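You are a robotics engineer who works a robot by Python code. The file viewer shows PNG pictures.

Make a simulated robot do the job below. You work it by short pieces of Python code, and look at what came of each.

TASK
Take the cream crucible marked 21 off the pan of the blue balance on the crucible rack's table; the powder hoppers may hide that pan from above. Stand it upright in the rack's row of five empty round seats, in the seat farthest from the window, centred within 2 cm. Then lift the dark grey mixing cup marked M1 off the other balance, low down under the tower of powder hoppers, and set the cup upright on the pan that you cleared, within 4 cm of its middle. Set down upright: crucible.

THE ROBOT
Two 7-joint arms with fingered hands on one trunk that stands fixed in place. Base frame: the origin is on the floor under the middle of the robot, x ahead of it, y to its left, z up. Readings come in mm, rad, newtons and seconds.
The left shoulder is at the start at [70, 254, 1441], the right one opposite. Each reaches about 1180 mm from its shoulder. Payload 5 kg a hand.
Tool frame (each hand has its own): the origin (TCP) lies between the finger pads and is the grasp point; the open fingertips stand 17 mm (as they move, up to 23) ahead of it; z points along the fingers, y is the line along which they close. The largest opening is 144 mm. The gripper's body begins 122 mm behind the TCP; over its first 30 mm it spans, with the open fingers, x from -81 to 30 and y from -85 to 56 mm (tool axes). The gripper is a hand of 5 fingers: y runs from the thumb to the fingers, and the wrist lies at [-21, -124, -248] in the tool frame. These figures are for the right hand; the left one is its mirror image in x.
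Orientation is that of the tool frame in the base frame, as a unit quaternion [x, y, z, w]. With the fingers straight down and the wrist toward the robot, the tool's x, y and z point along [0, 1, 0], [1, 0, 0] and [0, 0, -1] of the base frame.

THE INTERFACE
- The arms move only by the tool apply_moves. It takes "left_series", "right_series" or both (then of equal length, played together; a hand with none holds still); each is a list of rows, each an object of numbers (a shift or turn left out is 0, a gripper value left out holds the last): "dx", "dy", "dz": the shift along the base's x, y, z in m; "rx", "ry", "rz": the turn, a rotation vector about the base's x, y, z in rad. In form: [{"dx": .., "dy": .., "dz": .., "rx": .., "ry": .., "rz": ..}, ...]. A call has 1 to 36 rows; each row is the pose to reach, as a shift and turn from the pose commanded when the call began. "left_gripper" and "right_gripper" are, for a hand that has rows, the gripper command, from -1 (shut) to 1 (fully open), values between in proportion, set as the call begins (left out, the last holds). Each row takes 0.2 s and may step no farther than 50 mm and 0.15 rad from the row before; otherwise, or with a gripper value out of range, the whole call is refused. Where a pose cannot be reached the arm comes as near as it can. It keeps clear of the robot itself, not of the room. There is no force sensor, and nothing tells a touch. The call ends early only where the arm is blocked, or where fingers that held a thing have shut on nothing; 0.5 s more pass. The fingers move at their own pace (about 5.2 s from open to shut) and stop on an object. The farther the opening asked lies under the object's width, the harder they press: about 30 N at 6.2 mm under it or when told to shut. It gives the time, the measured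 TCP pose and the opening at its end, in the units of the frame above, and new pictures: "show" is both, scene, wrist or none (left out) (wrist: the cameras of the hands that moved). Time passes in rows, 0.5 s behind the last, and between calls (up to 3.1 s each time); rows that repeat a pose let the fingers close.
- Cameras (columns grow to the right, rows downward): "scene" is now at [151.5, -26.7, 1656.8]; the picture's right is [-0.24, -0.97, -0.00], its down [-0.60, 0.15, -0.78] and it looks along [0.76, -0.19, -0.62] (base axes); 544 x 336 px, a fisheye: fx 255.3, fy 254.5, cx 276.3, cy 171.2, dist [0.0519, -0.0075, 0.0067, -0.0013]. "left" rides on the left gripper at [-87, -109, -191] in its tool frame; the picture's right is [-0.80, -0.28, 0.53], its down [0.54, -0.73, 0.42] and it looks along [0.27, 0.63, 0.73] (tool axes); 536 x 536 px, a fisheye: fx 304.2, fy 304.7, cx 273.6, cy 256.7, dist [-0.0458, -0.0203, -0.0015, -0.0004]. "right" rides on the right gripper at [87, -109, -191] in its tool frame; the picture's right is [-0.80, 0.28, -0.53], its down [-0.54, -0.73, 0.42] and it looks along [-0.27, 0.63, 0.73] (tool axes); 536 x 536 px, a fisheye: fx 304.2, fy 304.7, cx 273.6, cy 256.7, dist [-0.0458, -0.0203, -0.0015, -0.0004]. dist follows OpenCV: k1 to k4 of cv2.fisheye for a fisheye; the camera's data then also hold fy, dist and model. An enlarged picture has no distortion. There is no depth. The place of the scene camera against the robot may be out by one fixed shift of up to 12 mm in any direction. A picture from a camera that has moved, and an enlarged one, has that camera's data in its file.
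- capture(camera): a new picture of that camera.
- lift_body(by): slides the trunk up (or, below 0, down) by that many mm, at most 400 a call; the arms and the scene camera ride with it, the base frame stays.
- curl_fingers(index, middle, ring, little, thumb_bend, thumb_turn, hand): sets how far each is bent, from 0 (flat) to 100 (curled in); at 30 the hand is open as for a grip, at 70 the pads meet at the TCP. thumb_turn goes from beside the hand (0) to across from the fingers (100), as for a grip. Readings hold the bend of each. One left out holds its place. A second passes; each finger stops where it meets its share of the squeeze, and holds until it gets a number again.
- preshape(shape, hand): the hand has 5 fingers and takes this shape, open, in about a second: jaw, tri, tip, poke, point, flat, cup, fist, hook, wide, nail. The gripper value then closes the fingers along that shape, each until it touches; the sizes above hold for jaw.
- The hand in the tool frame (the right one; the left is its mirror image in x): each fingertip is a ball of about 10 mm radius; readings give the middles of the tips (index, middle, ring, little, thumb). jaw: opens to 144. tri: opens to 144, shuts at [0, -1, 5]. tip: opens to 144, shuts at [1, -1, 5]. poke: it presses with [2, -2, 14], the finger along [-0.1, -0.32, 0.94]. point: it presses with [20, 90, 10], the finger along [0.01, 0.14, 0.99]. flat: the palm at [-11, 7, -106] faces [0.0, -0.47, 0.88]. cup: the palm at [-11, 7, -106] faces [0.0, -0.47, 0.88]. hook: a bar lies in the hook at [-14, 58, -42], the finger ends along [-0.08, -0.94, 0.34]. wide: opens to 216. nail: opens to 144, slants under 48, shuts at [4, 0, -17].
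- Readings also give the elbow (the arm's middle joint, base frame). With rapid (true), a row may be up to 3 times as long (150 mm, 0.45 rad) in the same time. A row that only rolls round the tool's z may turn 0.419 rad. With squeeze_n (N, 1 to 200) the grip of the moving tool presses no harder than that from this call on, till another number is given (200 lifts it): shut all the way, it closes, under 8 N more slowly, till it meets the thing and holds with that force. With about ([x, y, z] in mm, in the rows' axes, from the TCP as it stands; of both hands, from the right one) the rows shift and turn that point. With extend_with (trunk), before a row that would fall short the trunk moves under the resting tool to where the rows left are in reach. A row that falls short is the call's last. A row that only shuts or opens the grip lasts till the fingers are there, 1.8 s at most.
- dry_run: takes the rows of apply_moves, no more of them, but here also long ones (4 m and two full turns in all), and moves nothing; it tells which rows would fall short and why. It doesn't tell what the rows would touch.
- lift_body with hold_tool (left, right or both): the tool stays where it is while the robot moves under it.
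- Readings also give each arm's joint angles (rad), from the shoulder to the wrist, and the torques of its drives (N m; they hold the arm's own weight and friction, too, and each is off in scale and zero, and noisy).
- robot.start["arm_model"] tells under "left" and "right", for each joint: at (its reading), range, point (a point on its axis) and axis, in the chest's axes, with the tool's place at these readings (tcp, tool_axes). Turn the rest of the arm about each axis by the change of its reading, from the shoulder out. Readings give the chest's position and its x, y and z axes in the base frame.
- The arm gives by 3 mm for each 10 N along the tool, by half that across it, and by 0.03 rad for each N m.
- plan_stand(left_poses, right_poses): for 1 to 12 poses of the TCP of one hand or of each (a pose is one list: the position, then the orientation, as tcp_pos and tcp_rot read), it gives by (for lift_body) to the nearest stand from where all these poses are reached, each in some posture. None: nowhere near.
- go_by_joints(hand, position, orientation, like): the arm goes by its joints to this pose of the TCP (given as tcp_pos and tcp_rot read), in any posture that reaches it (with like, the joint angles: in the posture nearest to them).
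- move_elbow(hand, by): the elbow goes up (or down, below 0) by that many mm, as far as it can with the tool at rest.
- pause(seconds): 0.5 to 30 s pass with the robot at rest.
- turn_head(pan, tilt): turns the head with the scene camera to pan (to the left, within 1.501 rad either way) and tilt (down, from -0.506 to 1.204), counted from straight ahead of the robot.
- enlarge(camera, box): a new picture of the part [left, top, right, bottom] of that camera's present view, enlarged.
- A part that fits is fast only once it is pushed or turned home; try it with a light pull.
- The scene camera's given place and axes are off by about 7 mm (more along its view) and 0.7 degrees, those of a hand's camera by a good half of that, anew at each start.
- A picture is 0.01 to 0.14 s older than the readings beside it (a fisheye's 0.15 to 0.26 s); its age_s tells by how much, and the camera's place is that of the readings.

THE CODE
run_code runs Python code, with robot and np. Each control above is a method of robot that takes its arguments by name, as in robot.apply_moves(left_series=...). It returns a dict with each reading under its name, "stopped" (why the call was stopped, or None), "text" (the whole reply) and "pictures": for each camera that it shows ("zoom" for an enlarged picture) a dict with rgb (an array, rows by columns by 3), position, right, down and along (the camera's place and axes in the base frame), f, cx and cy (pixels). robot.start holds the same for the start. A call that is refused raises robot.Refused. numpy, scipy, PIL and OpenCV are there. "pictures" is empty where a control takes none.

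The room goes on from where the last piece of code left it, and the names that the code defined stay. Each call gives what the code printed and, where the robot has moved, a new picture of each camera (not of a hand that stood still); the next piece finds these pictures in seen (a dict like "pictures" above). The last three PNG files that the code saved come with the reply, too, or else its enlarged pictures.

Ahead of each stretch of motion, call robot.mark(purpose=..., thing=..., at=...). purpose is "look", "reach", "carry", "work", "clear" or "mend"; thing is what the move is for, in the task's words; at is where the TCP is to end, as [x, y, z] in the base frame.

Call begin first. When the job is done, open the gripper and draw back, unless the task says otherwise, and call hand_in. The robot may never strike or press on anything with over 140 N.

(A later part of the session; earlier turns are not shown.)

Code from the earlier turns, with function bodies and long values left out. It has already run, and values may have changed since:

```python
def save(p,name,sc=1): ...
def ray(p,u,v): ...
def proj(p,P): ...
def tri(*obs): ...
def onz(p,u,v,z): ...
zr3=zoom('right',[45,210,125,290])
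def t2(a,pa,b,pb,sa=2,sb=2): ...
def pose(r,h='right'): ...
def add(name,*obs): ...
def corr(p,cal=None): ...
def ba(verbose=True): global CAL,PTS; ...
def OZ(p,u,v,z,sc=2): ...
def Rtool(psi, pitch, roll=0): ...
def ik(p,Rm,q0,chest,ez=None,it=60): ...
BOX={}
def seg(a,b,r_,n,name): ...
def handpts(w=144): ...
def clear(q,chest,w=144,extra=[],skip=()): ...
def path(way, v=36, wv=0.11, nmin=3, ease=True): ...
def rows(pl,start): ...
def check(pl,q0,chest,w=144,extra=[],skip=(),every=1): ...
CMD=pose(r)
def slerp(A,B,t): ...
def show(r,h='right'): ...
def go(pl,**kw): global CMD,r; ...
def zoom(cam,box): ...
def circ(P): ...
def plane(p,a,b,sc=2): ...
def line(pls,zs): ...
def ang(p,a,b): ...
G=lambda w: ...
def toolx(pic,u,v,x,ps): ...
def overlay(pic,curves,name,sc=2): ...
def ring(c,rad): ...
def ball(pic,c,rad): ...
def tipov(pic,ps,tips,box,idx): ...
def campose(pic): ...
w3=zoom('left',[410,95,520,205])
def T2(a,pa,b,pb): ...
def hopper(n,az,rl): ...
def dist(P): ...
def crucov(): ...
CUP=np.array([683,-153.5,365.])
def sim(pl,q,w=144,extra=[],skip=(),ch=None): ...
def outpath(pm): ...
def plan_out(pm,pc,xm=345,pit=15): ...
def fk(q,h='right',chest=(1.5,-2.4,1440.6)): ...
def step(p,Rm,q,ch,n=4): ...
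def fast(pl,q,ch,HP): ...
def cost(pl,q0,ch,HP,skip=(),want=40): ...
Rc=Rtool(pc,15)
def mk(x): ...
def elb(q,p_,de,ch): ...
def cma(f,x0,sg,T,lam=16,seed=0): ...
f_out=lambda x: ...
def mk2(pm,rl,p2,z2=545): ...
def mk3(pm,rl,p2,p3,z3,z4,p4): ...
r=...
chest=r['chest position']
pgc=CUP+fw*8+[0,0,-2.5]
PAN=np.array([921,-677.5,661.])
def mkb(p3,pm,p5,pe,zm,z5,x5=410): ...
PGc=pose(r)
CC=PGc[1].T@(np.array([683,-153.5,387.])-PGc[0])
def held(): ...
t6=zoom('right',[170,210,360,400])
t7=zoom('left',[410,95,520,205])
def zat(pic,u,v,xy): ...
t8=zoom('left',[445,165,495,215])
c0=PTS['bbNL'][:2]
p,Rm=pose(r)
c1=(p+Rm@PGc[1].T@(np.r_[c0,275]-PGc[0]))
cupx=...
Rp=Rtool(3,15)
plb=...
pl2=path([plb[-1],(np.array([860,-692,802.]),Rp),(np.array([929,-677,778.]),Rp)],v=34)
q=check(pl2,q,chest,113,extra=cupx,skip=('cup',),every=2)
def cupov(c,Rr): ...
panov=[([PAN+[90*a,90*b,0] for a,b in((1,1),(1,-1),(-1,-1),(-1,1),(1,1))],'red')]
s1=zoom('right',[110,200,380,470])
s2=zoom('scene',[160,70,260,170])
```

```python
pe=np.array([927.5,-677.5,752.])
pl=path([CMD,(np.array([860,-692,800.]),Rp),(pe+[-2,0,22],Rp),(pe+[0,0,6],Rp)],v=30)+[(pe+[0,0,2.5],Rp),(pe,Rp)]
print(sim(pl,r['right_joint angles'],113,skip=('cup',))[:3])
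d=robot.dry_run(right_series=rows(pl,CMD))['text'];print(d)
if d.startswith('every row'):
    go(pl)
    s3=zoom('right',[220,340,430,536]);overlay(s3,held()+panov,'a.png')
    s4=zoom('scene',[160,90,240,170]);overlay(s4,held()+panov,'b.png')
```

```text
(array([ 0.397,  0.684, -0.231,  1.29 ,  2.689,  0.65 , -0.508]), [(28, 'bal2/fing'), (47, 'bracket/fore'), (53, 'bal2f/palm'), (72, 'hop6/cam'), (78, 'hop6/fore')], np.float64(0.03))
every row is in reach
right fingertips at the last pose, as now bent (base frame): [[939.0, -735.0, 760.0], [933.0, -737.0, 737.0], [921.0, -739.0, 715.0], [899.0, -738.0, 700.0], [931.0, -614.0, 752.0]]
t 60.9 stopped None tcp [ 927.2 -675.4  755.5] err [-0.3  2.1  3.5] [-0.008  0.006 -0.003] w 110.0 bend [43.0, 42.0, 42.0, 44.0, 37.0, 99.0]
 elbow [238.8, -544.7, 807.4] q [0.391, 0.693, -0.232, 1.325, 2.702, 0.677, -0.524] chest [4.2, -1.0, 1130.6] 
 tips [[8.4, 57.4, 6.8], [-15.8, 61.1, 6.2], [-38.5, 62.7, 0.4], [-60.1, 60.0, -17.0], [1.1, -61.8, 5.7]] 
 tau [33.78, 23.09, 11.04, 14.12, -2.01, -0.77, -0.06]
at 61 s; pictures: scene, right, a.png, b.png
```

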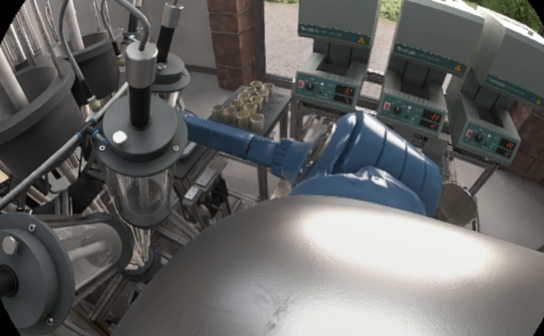

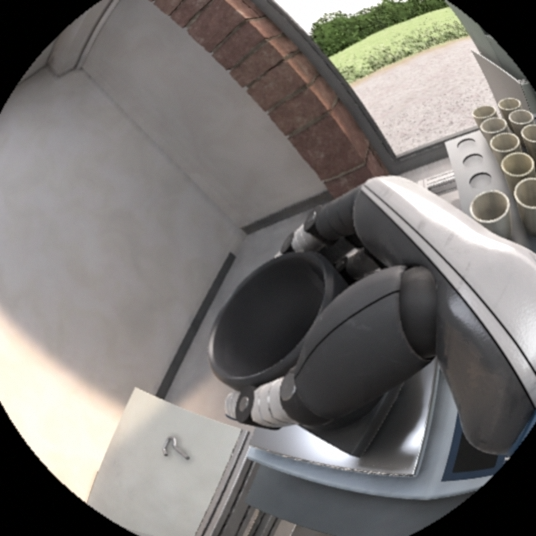

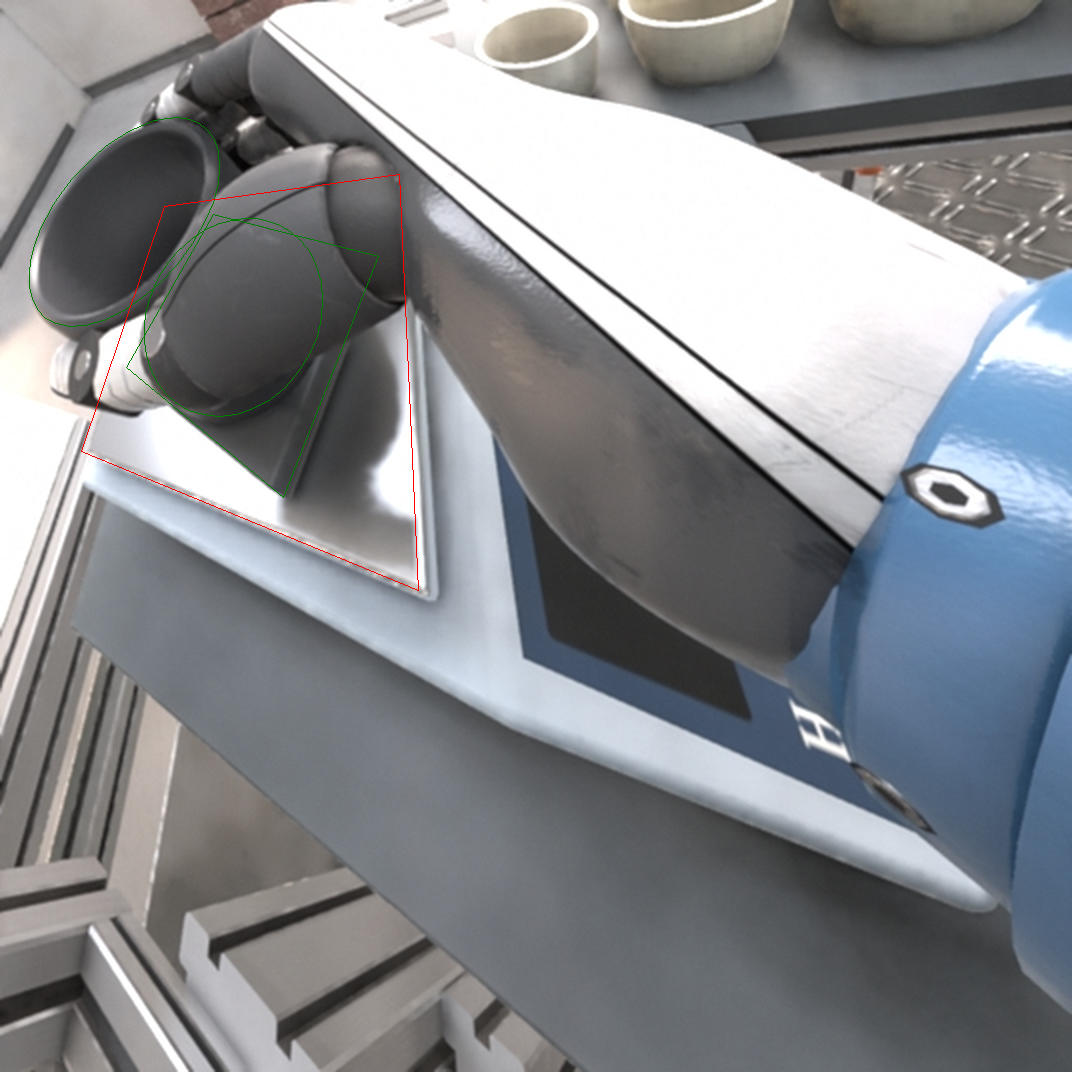

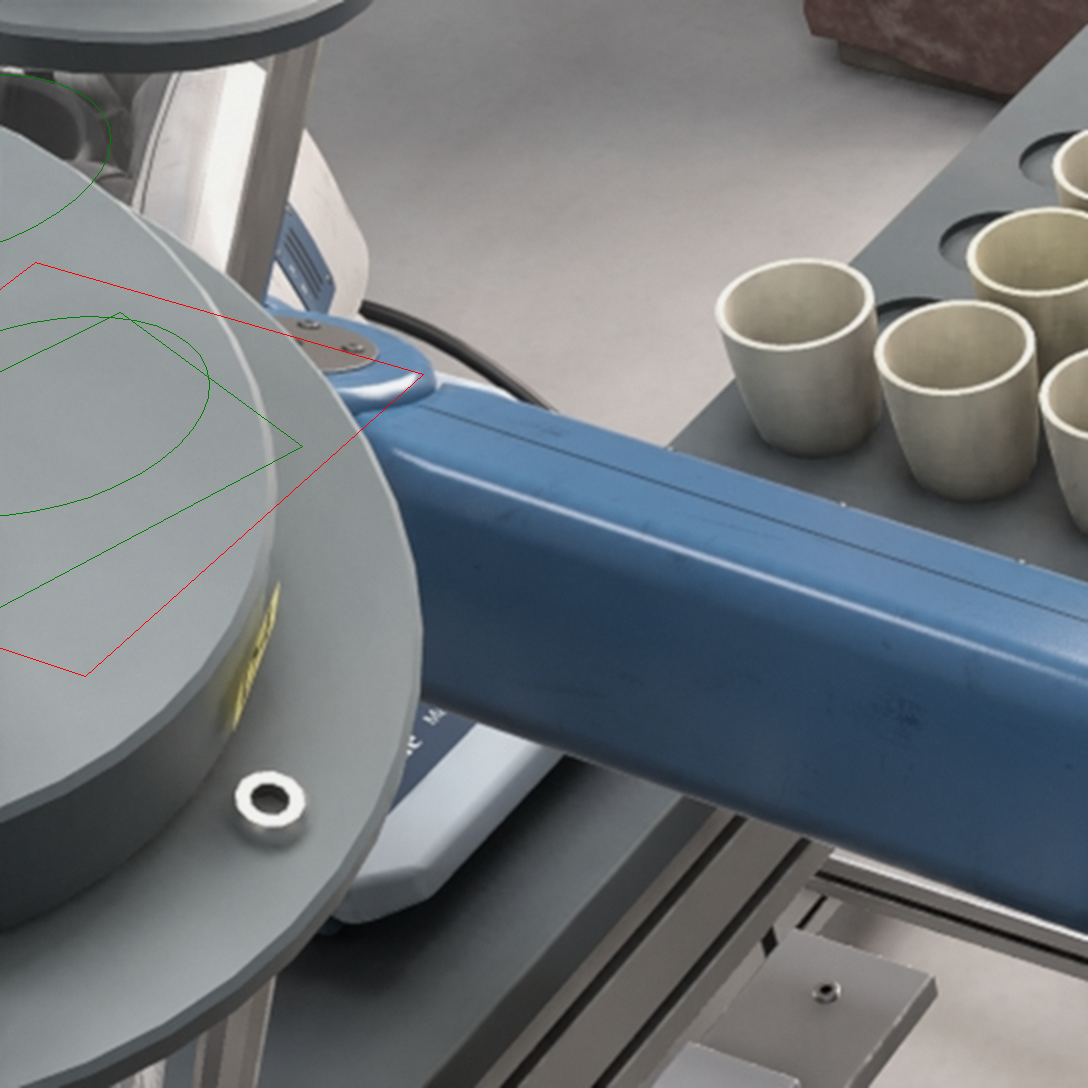

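```python
D0=[([-0.675,0.956,0.297,2.241,0.632,-0.939,0.485],[8.24,20.45,13.7,11.31,-0.86,1.91,0.02]),([-0.024,0.211,0.548,1.658,-0.161,-0.922,1.368],[18.83,18.88,2.94,20.13,-1.21,2.34,-0.1]),([0.182,0.426,0.571,2.061,-0.017,-1.597,1.243],[22.2,22.11,3.94,14.34,-1.11,2.46,-0.09]),([0.506,0.496,0.326,1.443,0.03,-1.258,1.147],[37.52,20.58,4.18,18.31,-1.01,2.48,0.05]),([0.569,0.452,0.281,1.229,-0.037,-1.082,1.18],[41.2,20.28,3.07,19.66,-1.07,2.54,-0.03]),([0.97,0.525,-0.042,0.81,0.099,-1.211,0.55],[49.87,13.2,3.51,18.11,-0.93,2.06,0.03]),([0.129,0.63,0.489,1.422,-0.068,-1.482,1.157],[22.68,31.81,7.83,16.47,-2.09,1.16,0.15]),([0.03,0.616,0.627,1.689,0.019,-1.58,1.107],[18.3,31.49,7.48,17.1,-1.91,1.51,0.03]),([-0.264,0.143,-0.426,1.347,1.316,0.735,0.386],[7.83,0.06,0.51,17.02,-2.27,1.69,-0.22]),([-0.023,0.049,-0.421,1.077,1.29,0.71,0.422],[18.99,-3.49,0.06,16.5,-2.27,1.76,-0.23])]
def reg(q):
    t,Rc_,P,A=fk(q);lev=lambda X,n:np.r_[np.cross(A[:n],X-P[:n])[:,2]/1000,np.zeros(7-n)]
    return np.array([lev(P[3],3),lev(P[5],5),lev(P[6],6),lev(t,7)]).T,lev(t+Rc_@[-40,0,0],7)
Wt=1/np.array([1,1,.7,.5,.1,.1,.1])
m_=np.linalg.lstsq(np.vstack([reg(q)[0]*Wt[:,None] for q,_ in D0]),np.hstack([np.array(t)*Wt for _,t in D0]),rcond=None)[0]
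def load(q,tau):
    A,l=reg(q);return round(float(((np.array(tau)-A@m_)*Wt)@(l*Wt)/((l*Wt)@(l*Wt))),1)
print('free',[load(*a) for a in D0])
print('lifted',load([-0.068,0.059,-0.408,1.187,1.354,0.688,0.323],[23.29,-3.89,-0.29,21.07,-3.02,2.31,0.13]),load([-0.187,0.878,0.122,1.885,2.793,0.972,-0.445],[23.49,29.6,18.5,15.19,-4.25,-1.34,0.19]),'now',load(r['right_joint angles'],r['right_joint torques']))
s5=zoom('right',[320,395,410,480]);save(s5,'a.png',2)
```

```text
free [-1.5, -0.2, -0.5, 0.1, 0.7, 0.3, -0.1, 0.5, -0.1, 0.0]
lifted 6.9 6.6 now -2.3
at 61 s; pictures: a.png
```

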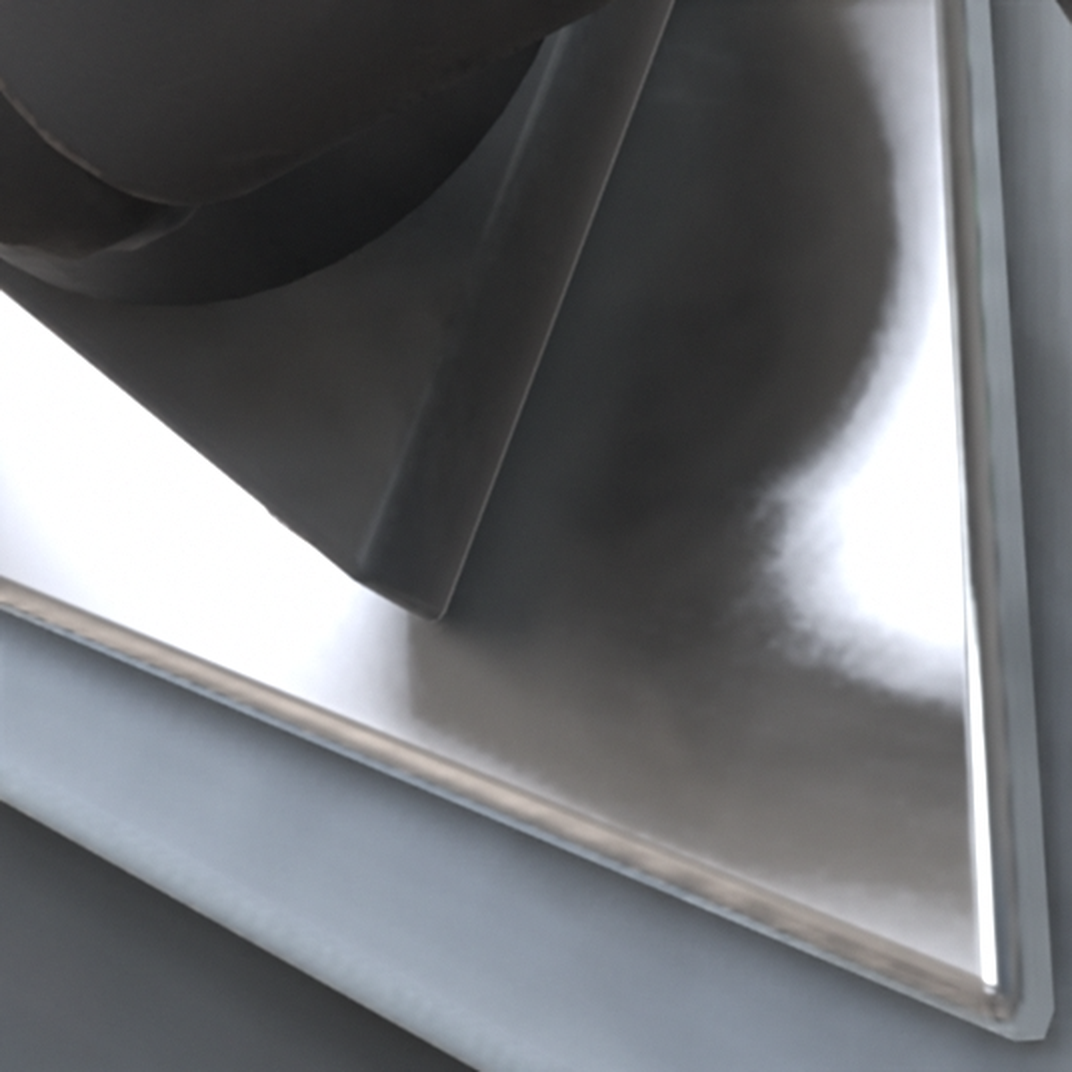

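```python
f3=np.array([np.cos(np.radians(3)),np.sin(np.radians(3)),0])
back=path([CMD,(pe-f3*90+[0,0,20],Rp),(pe-f3*200+[0,-8,55],Rp)],v=32)
print(sim(back,r['right_joint angles'],144,skip=('cup',))[:3])
robot.mark(purpose="clear",thing="dark grey mixing cup marked M1",at=list(back[-1][0]))
go([CMD],right_gripper=1)
d=robot.dry_run(right_series=rows(back,CMD))['text'];print(d)
if r['right_gripper_width']>136 and d.startswith('every row'):
    go(back)
    e1=zoom('right',[110,310,300,500]);e2=zoom('scene',[160,60,290,190]);e3=zoom('right',[230,400,380,536])
    cv=[(ring(PAN+[0,0,115],56.3),'green')]+panov
    overlay(e1,cv,'a.png');overlay(e2,[(ring([542.5,-894.5,631],31),'red')],'b.png');save(e3,'c.png',2)
```

```text
(array([-0.215,  0.938,  0.098,  1.856,  2.83 ,  0.814, -0.41 ]), [(29, 'bal2/fing'), (48, 'bracket/fore'), (55, 'bal2f/palm'), (59, 'bal2f/fing'), (87, 'bracket/wrist')], np.float64(0.03))
t 62.8 stopped None tcp [ 927.8 -675.7  753.3] err [0.3 1.8 1.3] [-0.001  0.008 -0.002] w 136.1 bend [30.0, 30.0, 30.0, 30.0, 34.0, 97.0]
 elbow [240.6, -548.0, 805.1] q [0.391, 0.691, -0.232, 1.319, 2.705, 0.675, -0.522] chest [4.2, -1.1, 1130.5] 
 tips [[9.2, 81.0, 4.5], [-16.1, 80.6, 4.7], [-39.1, 81.6, 0.7], [-60.6, 80.3, -26.4], [0.1, -83.3, 3.1]] 
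 tau [36.51, 22.92, 11.8, 15.41, -2.5, -0.98, -0.17]
every row is in reach
right fingertips at the last pose, as now bent (base frame): [[740.0, -775.0, 816.0], [734.0, -776.0, 792.0], [722.0, -777.0, 771.0], [692.0, -777.0, 756.0], [727.0, -612.0, 808.0]]
t 65.4 stopped None tcp [ 727.9 -692.2  807.6] err [0.1 3.8 0.6] [-0.001  0.009 -0.002] w 136.1 bend [30.0, 30.0, 30.0, 30.0, 34.0, 97.0]
 elbow [46.2, -634.3, 860.6] q [-0.216, 0.942, 0.098, 1.88, 2.841, 0.841, -0.422] chest [2.8, -1.7, 1130.5] 
 tips [[9.2, 81.0, 4.5], [-16.1, 80.6, 4.7], [-39.1, 81.6, 0.7], [-60.6, 80.3, -26.4], [0.1, -83.3, 3.1]] 
 tau [19.03, 27.82, 15.92, 11.52, -3.01, -0.67, -0.18]
at 66 s; pictures: scene, right, a.png, b.png, c.png
```

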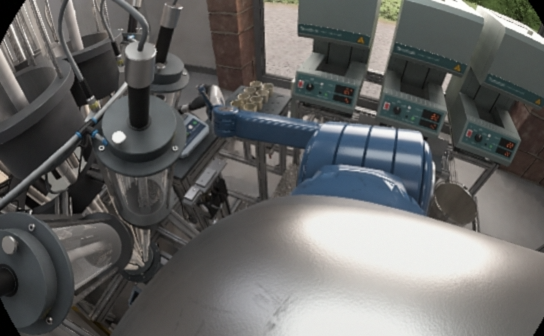

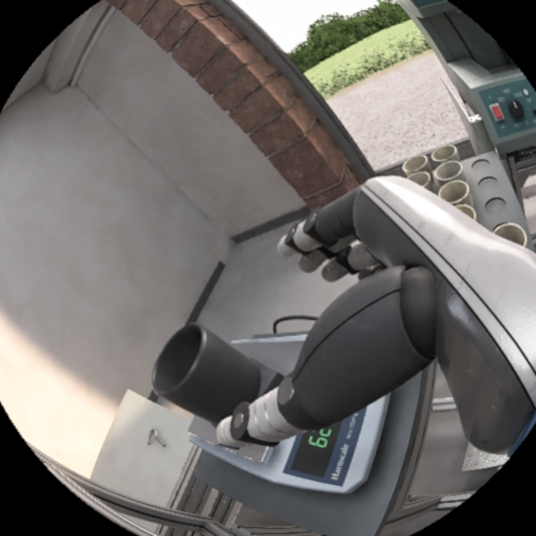

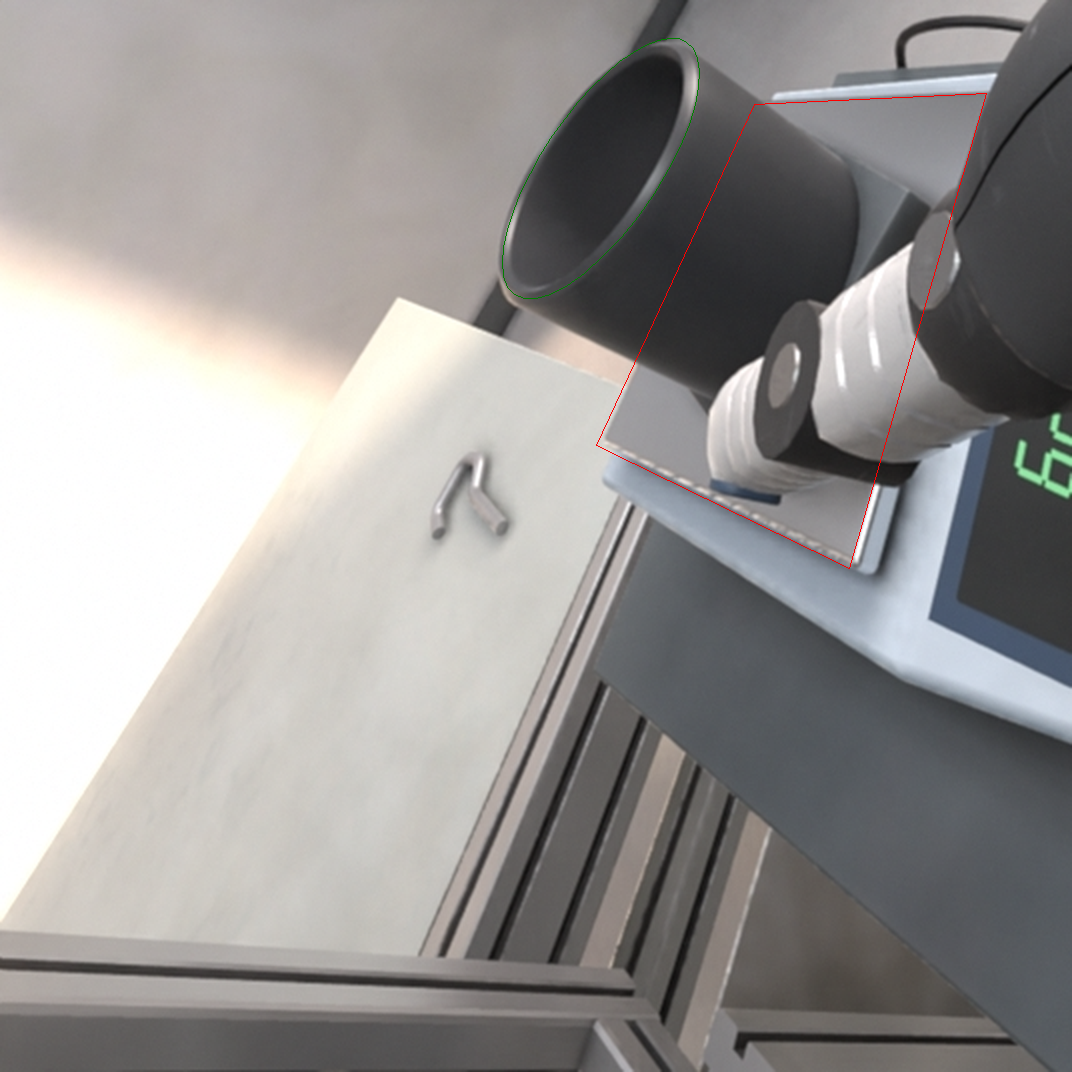

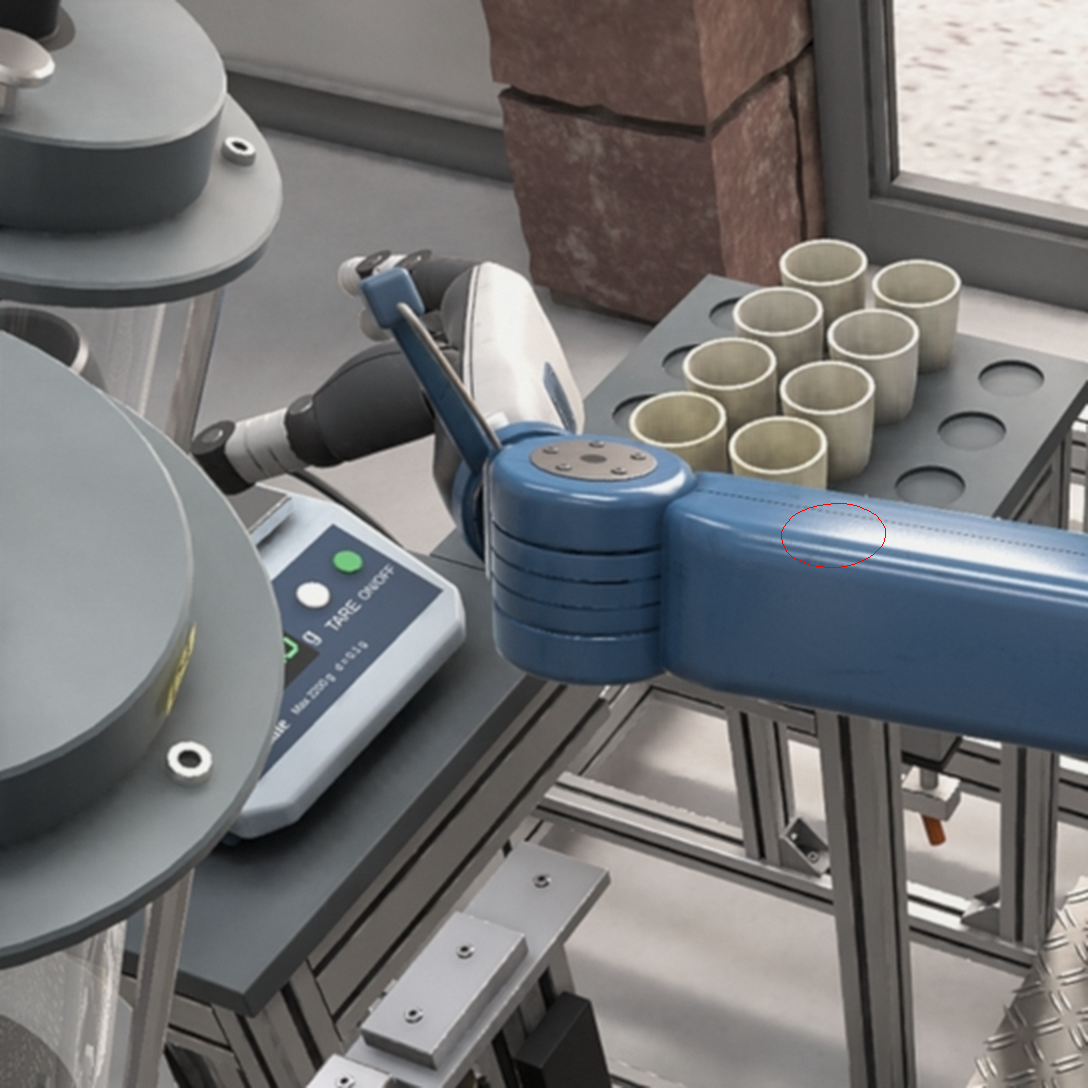

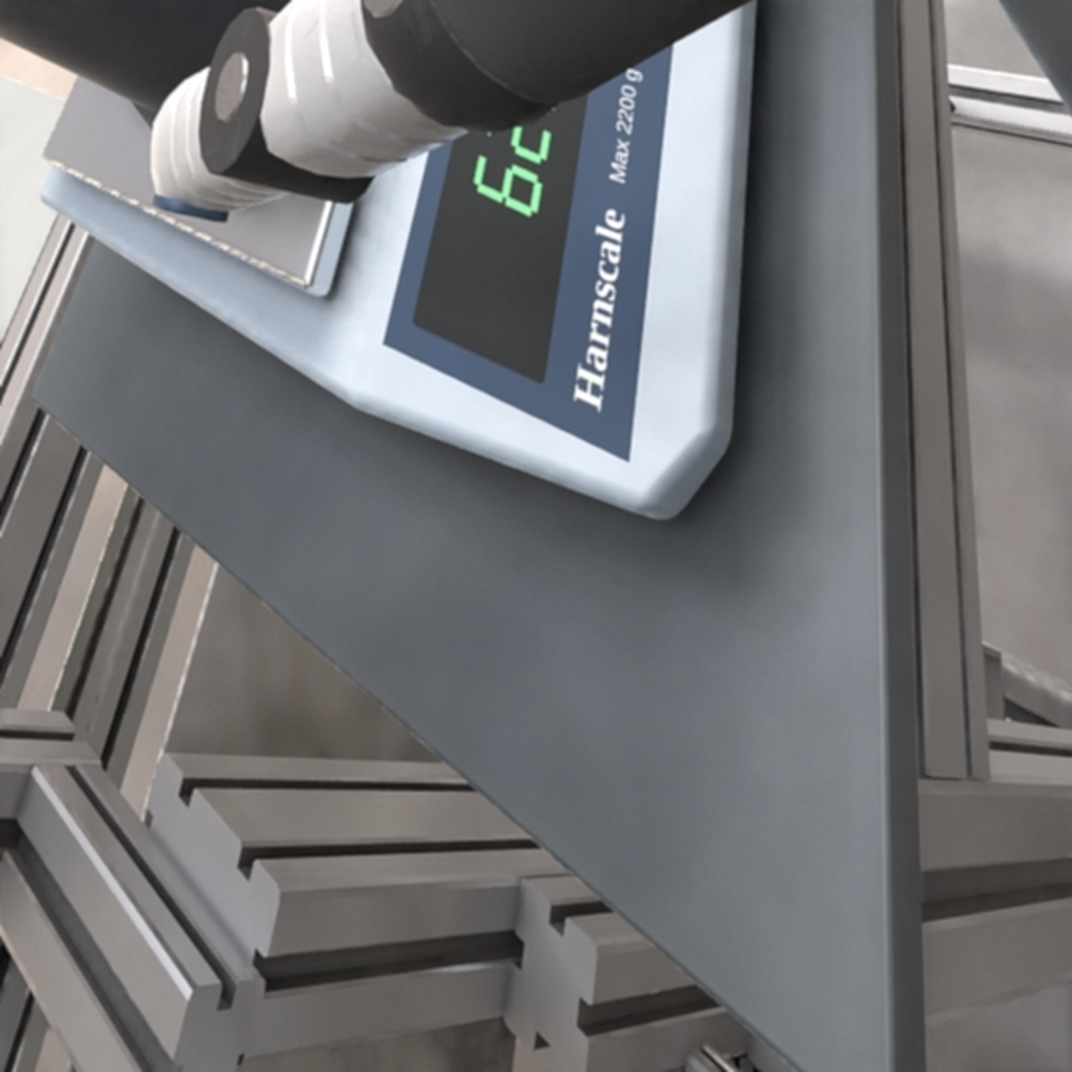

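```python
print('cup rim',circ([OZ(e1,*a,775) for a in((499,266),(520,182),(570,108),(630,54),(675,41),(699,75),(686,132),(640,210),(580,275),(528,299))]),'pan',PAN)
e4=zoom('right',[460,180,536,270]);overlay(e4,[(ring([544,-894,631],31),'red')],'a.png')
e5=zoom('left',[385,60,536,260]);save(e5,'b.png',1.5)
```

```text
cup rim (array([ 925.8, -677.6]), np.float64(57.6), 1.25) pan [ 921.  -677.5  661. ]
at 69 s; pictures: a.png, b.png
```

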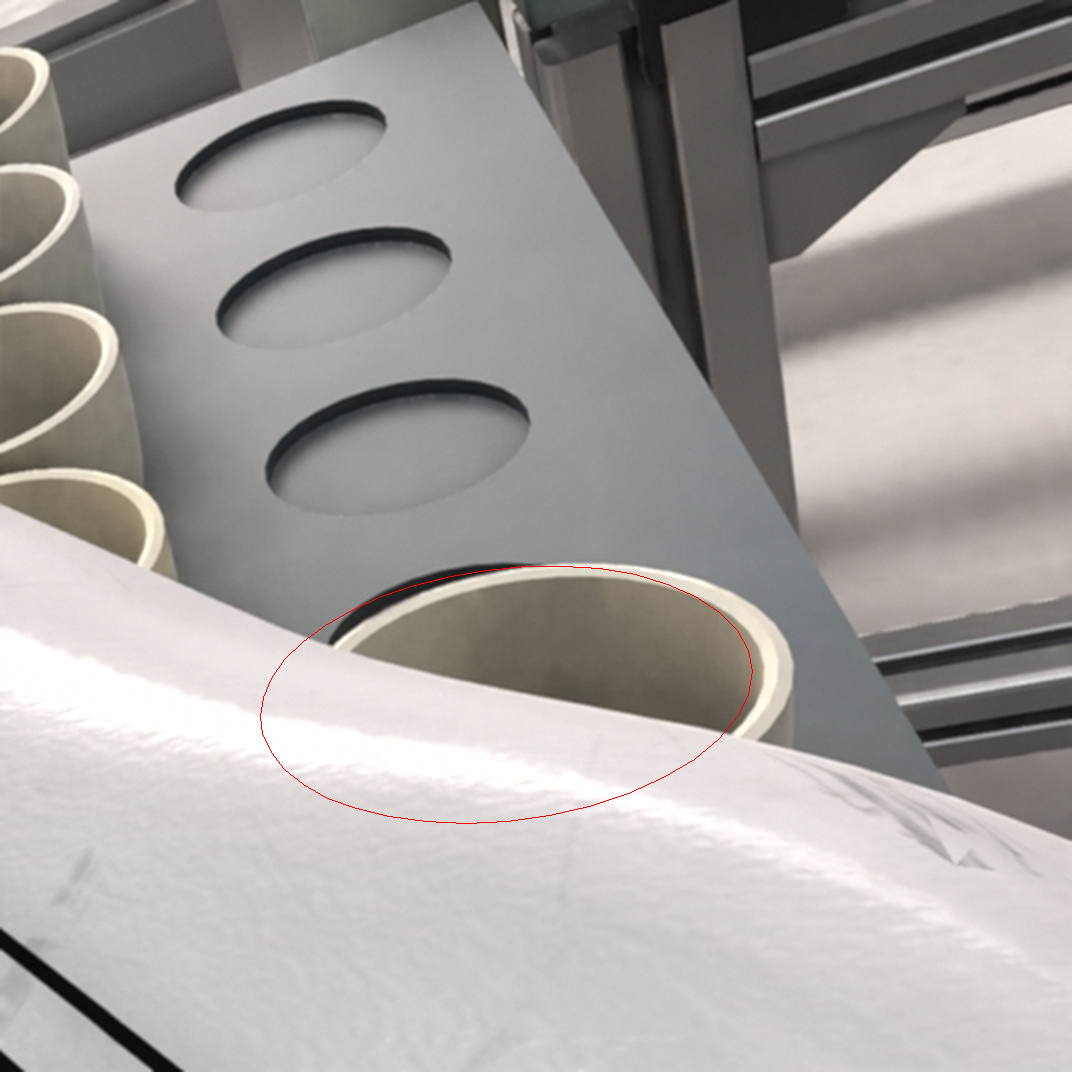

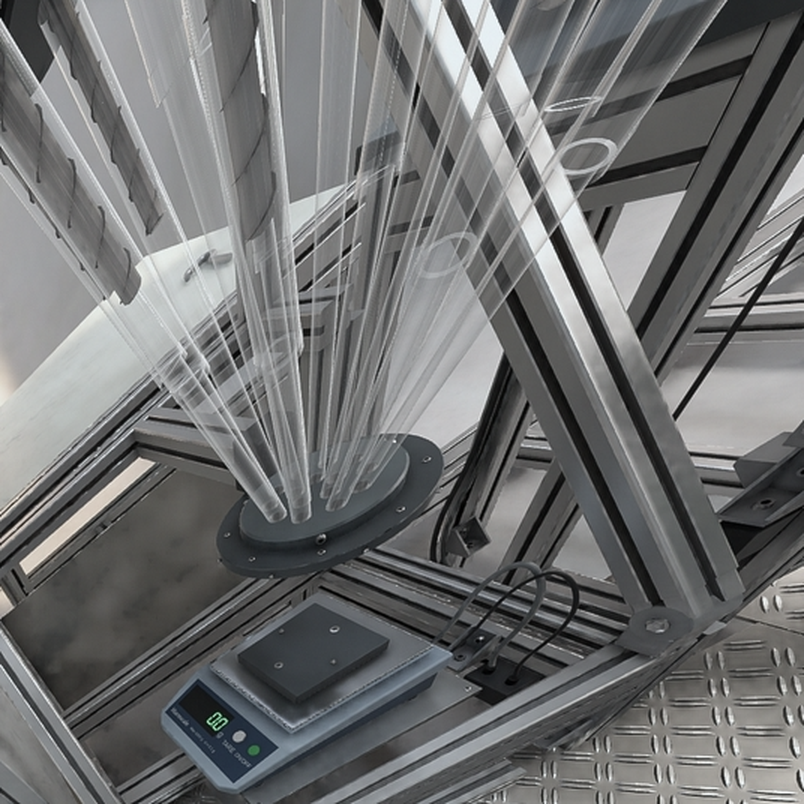

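Request:
hand_in()

```text
Handed in.
```

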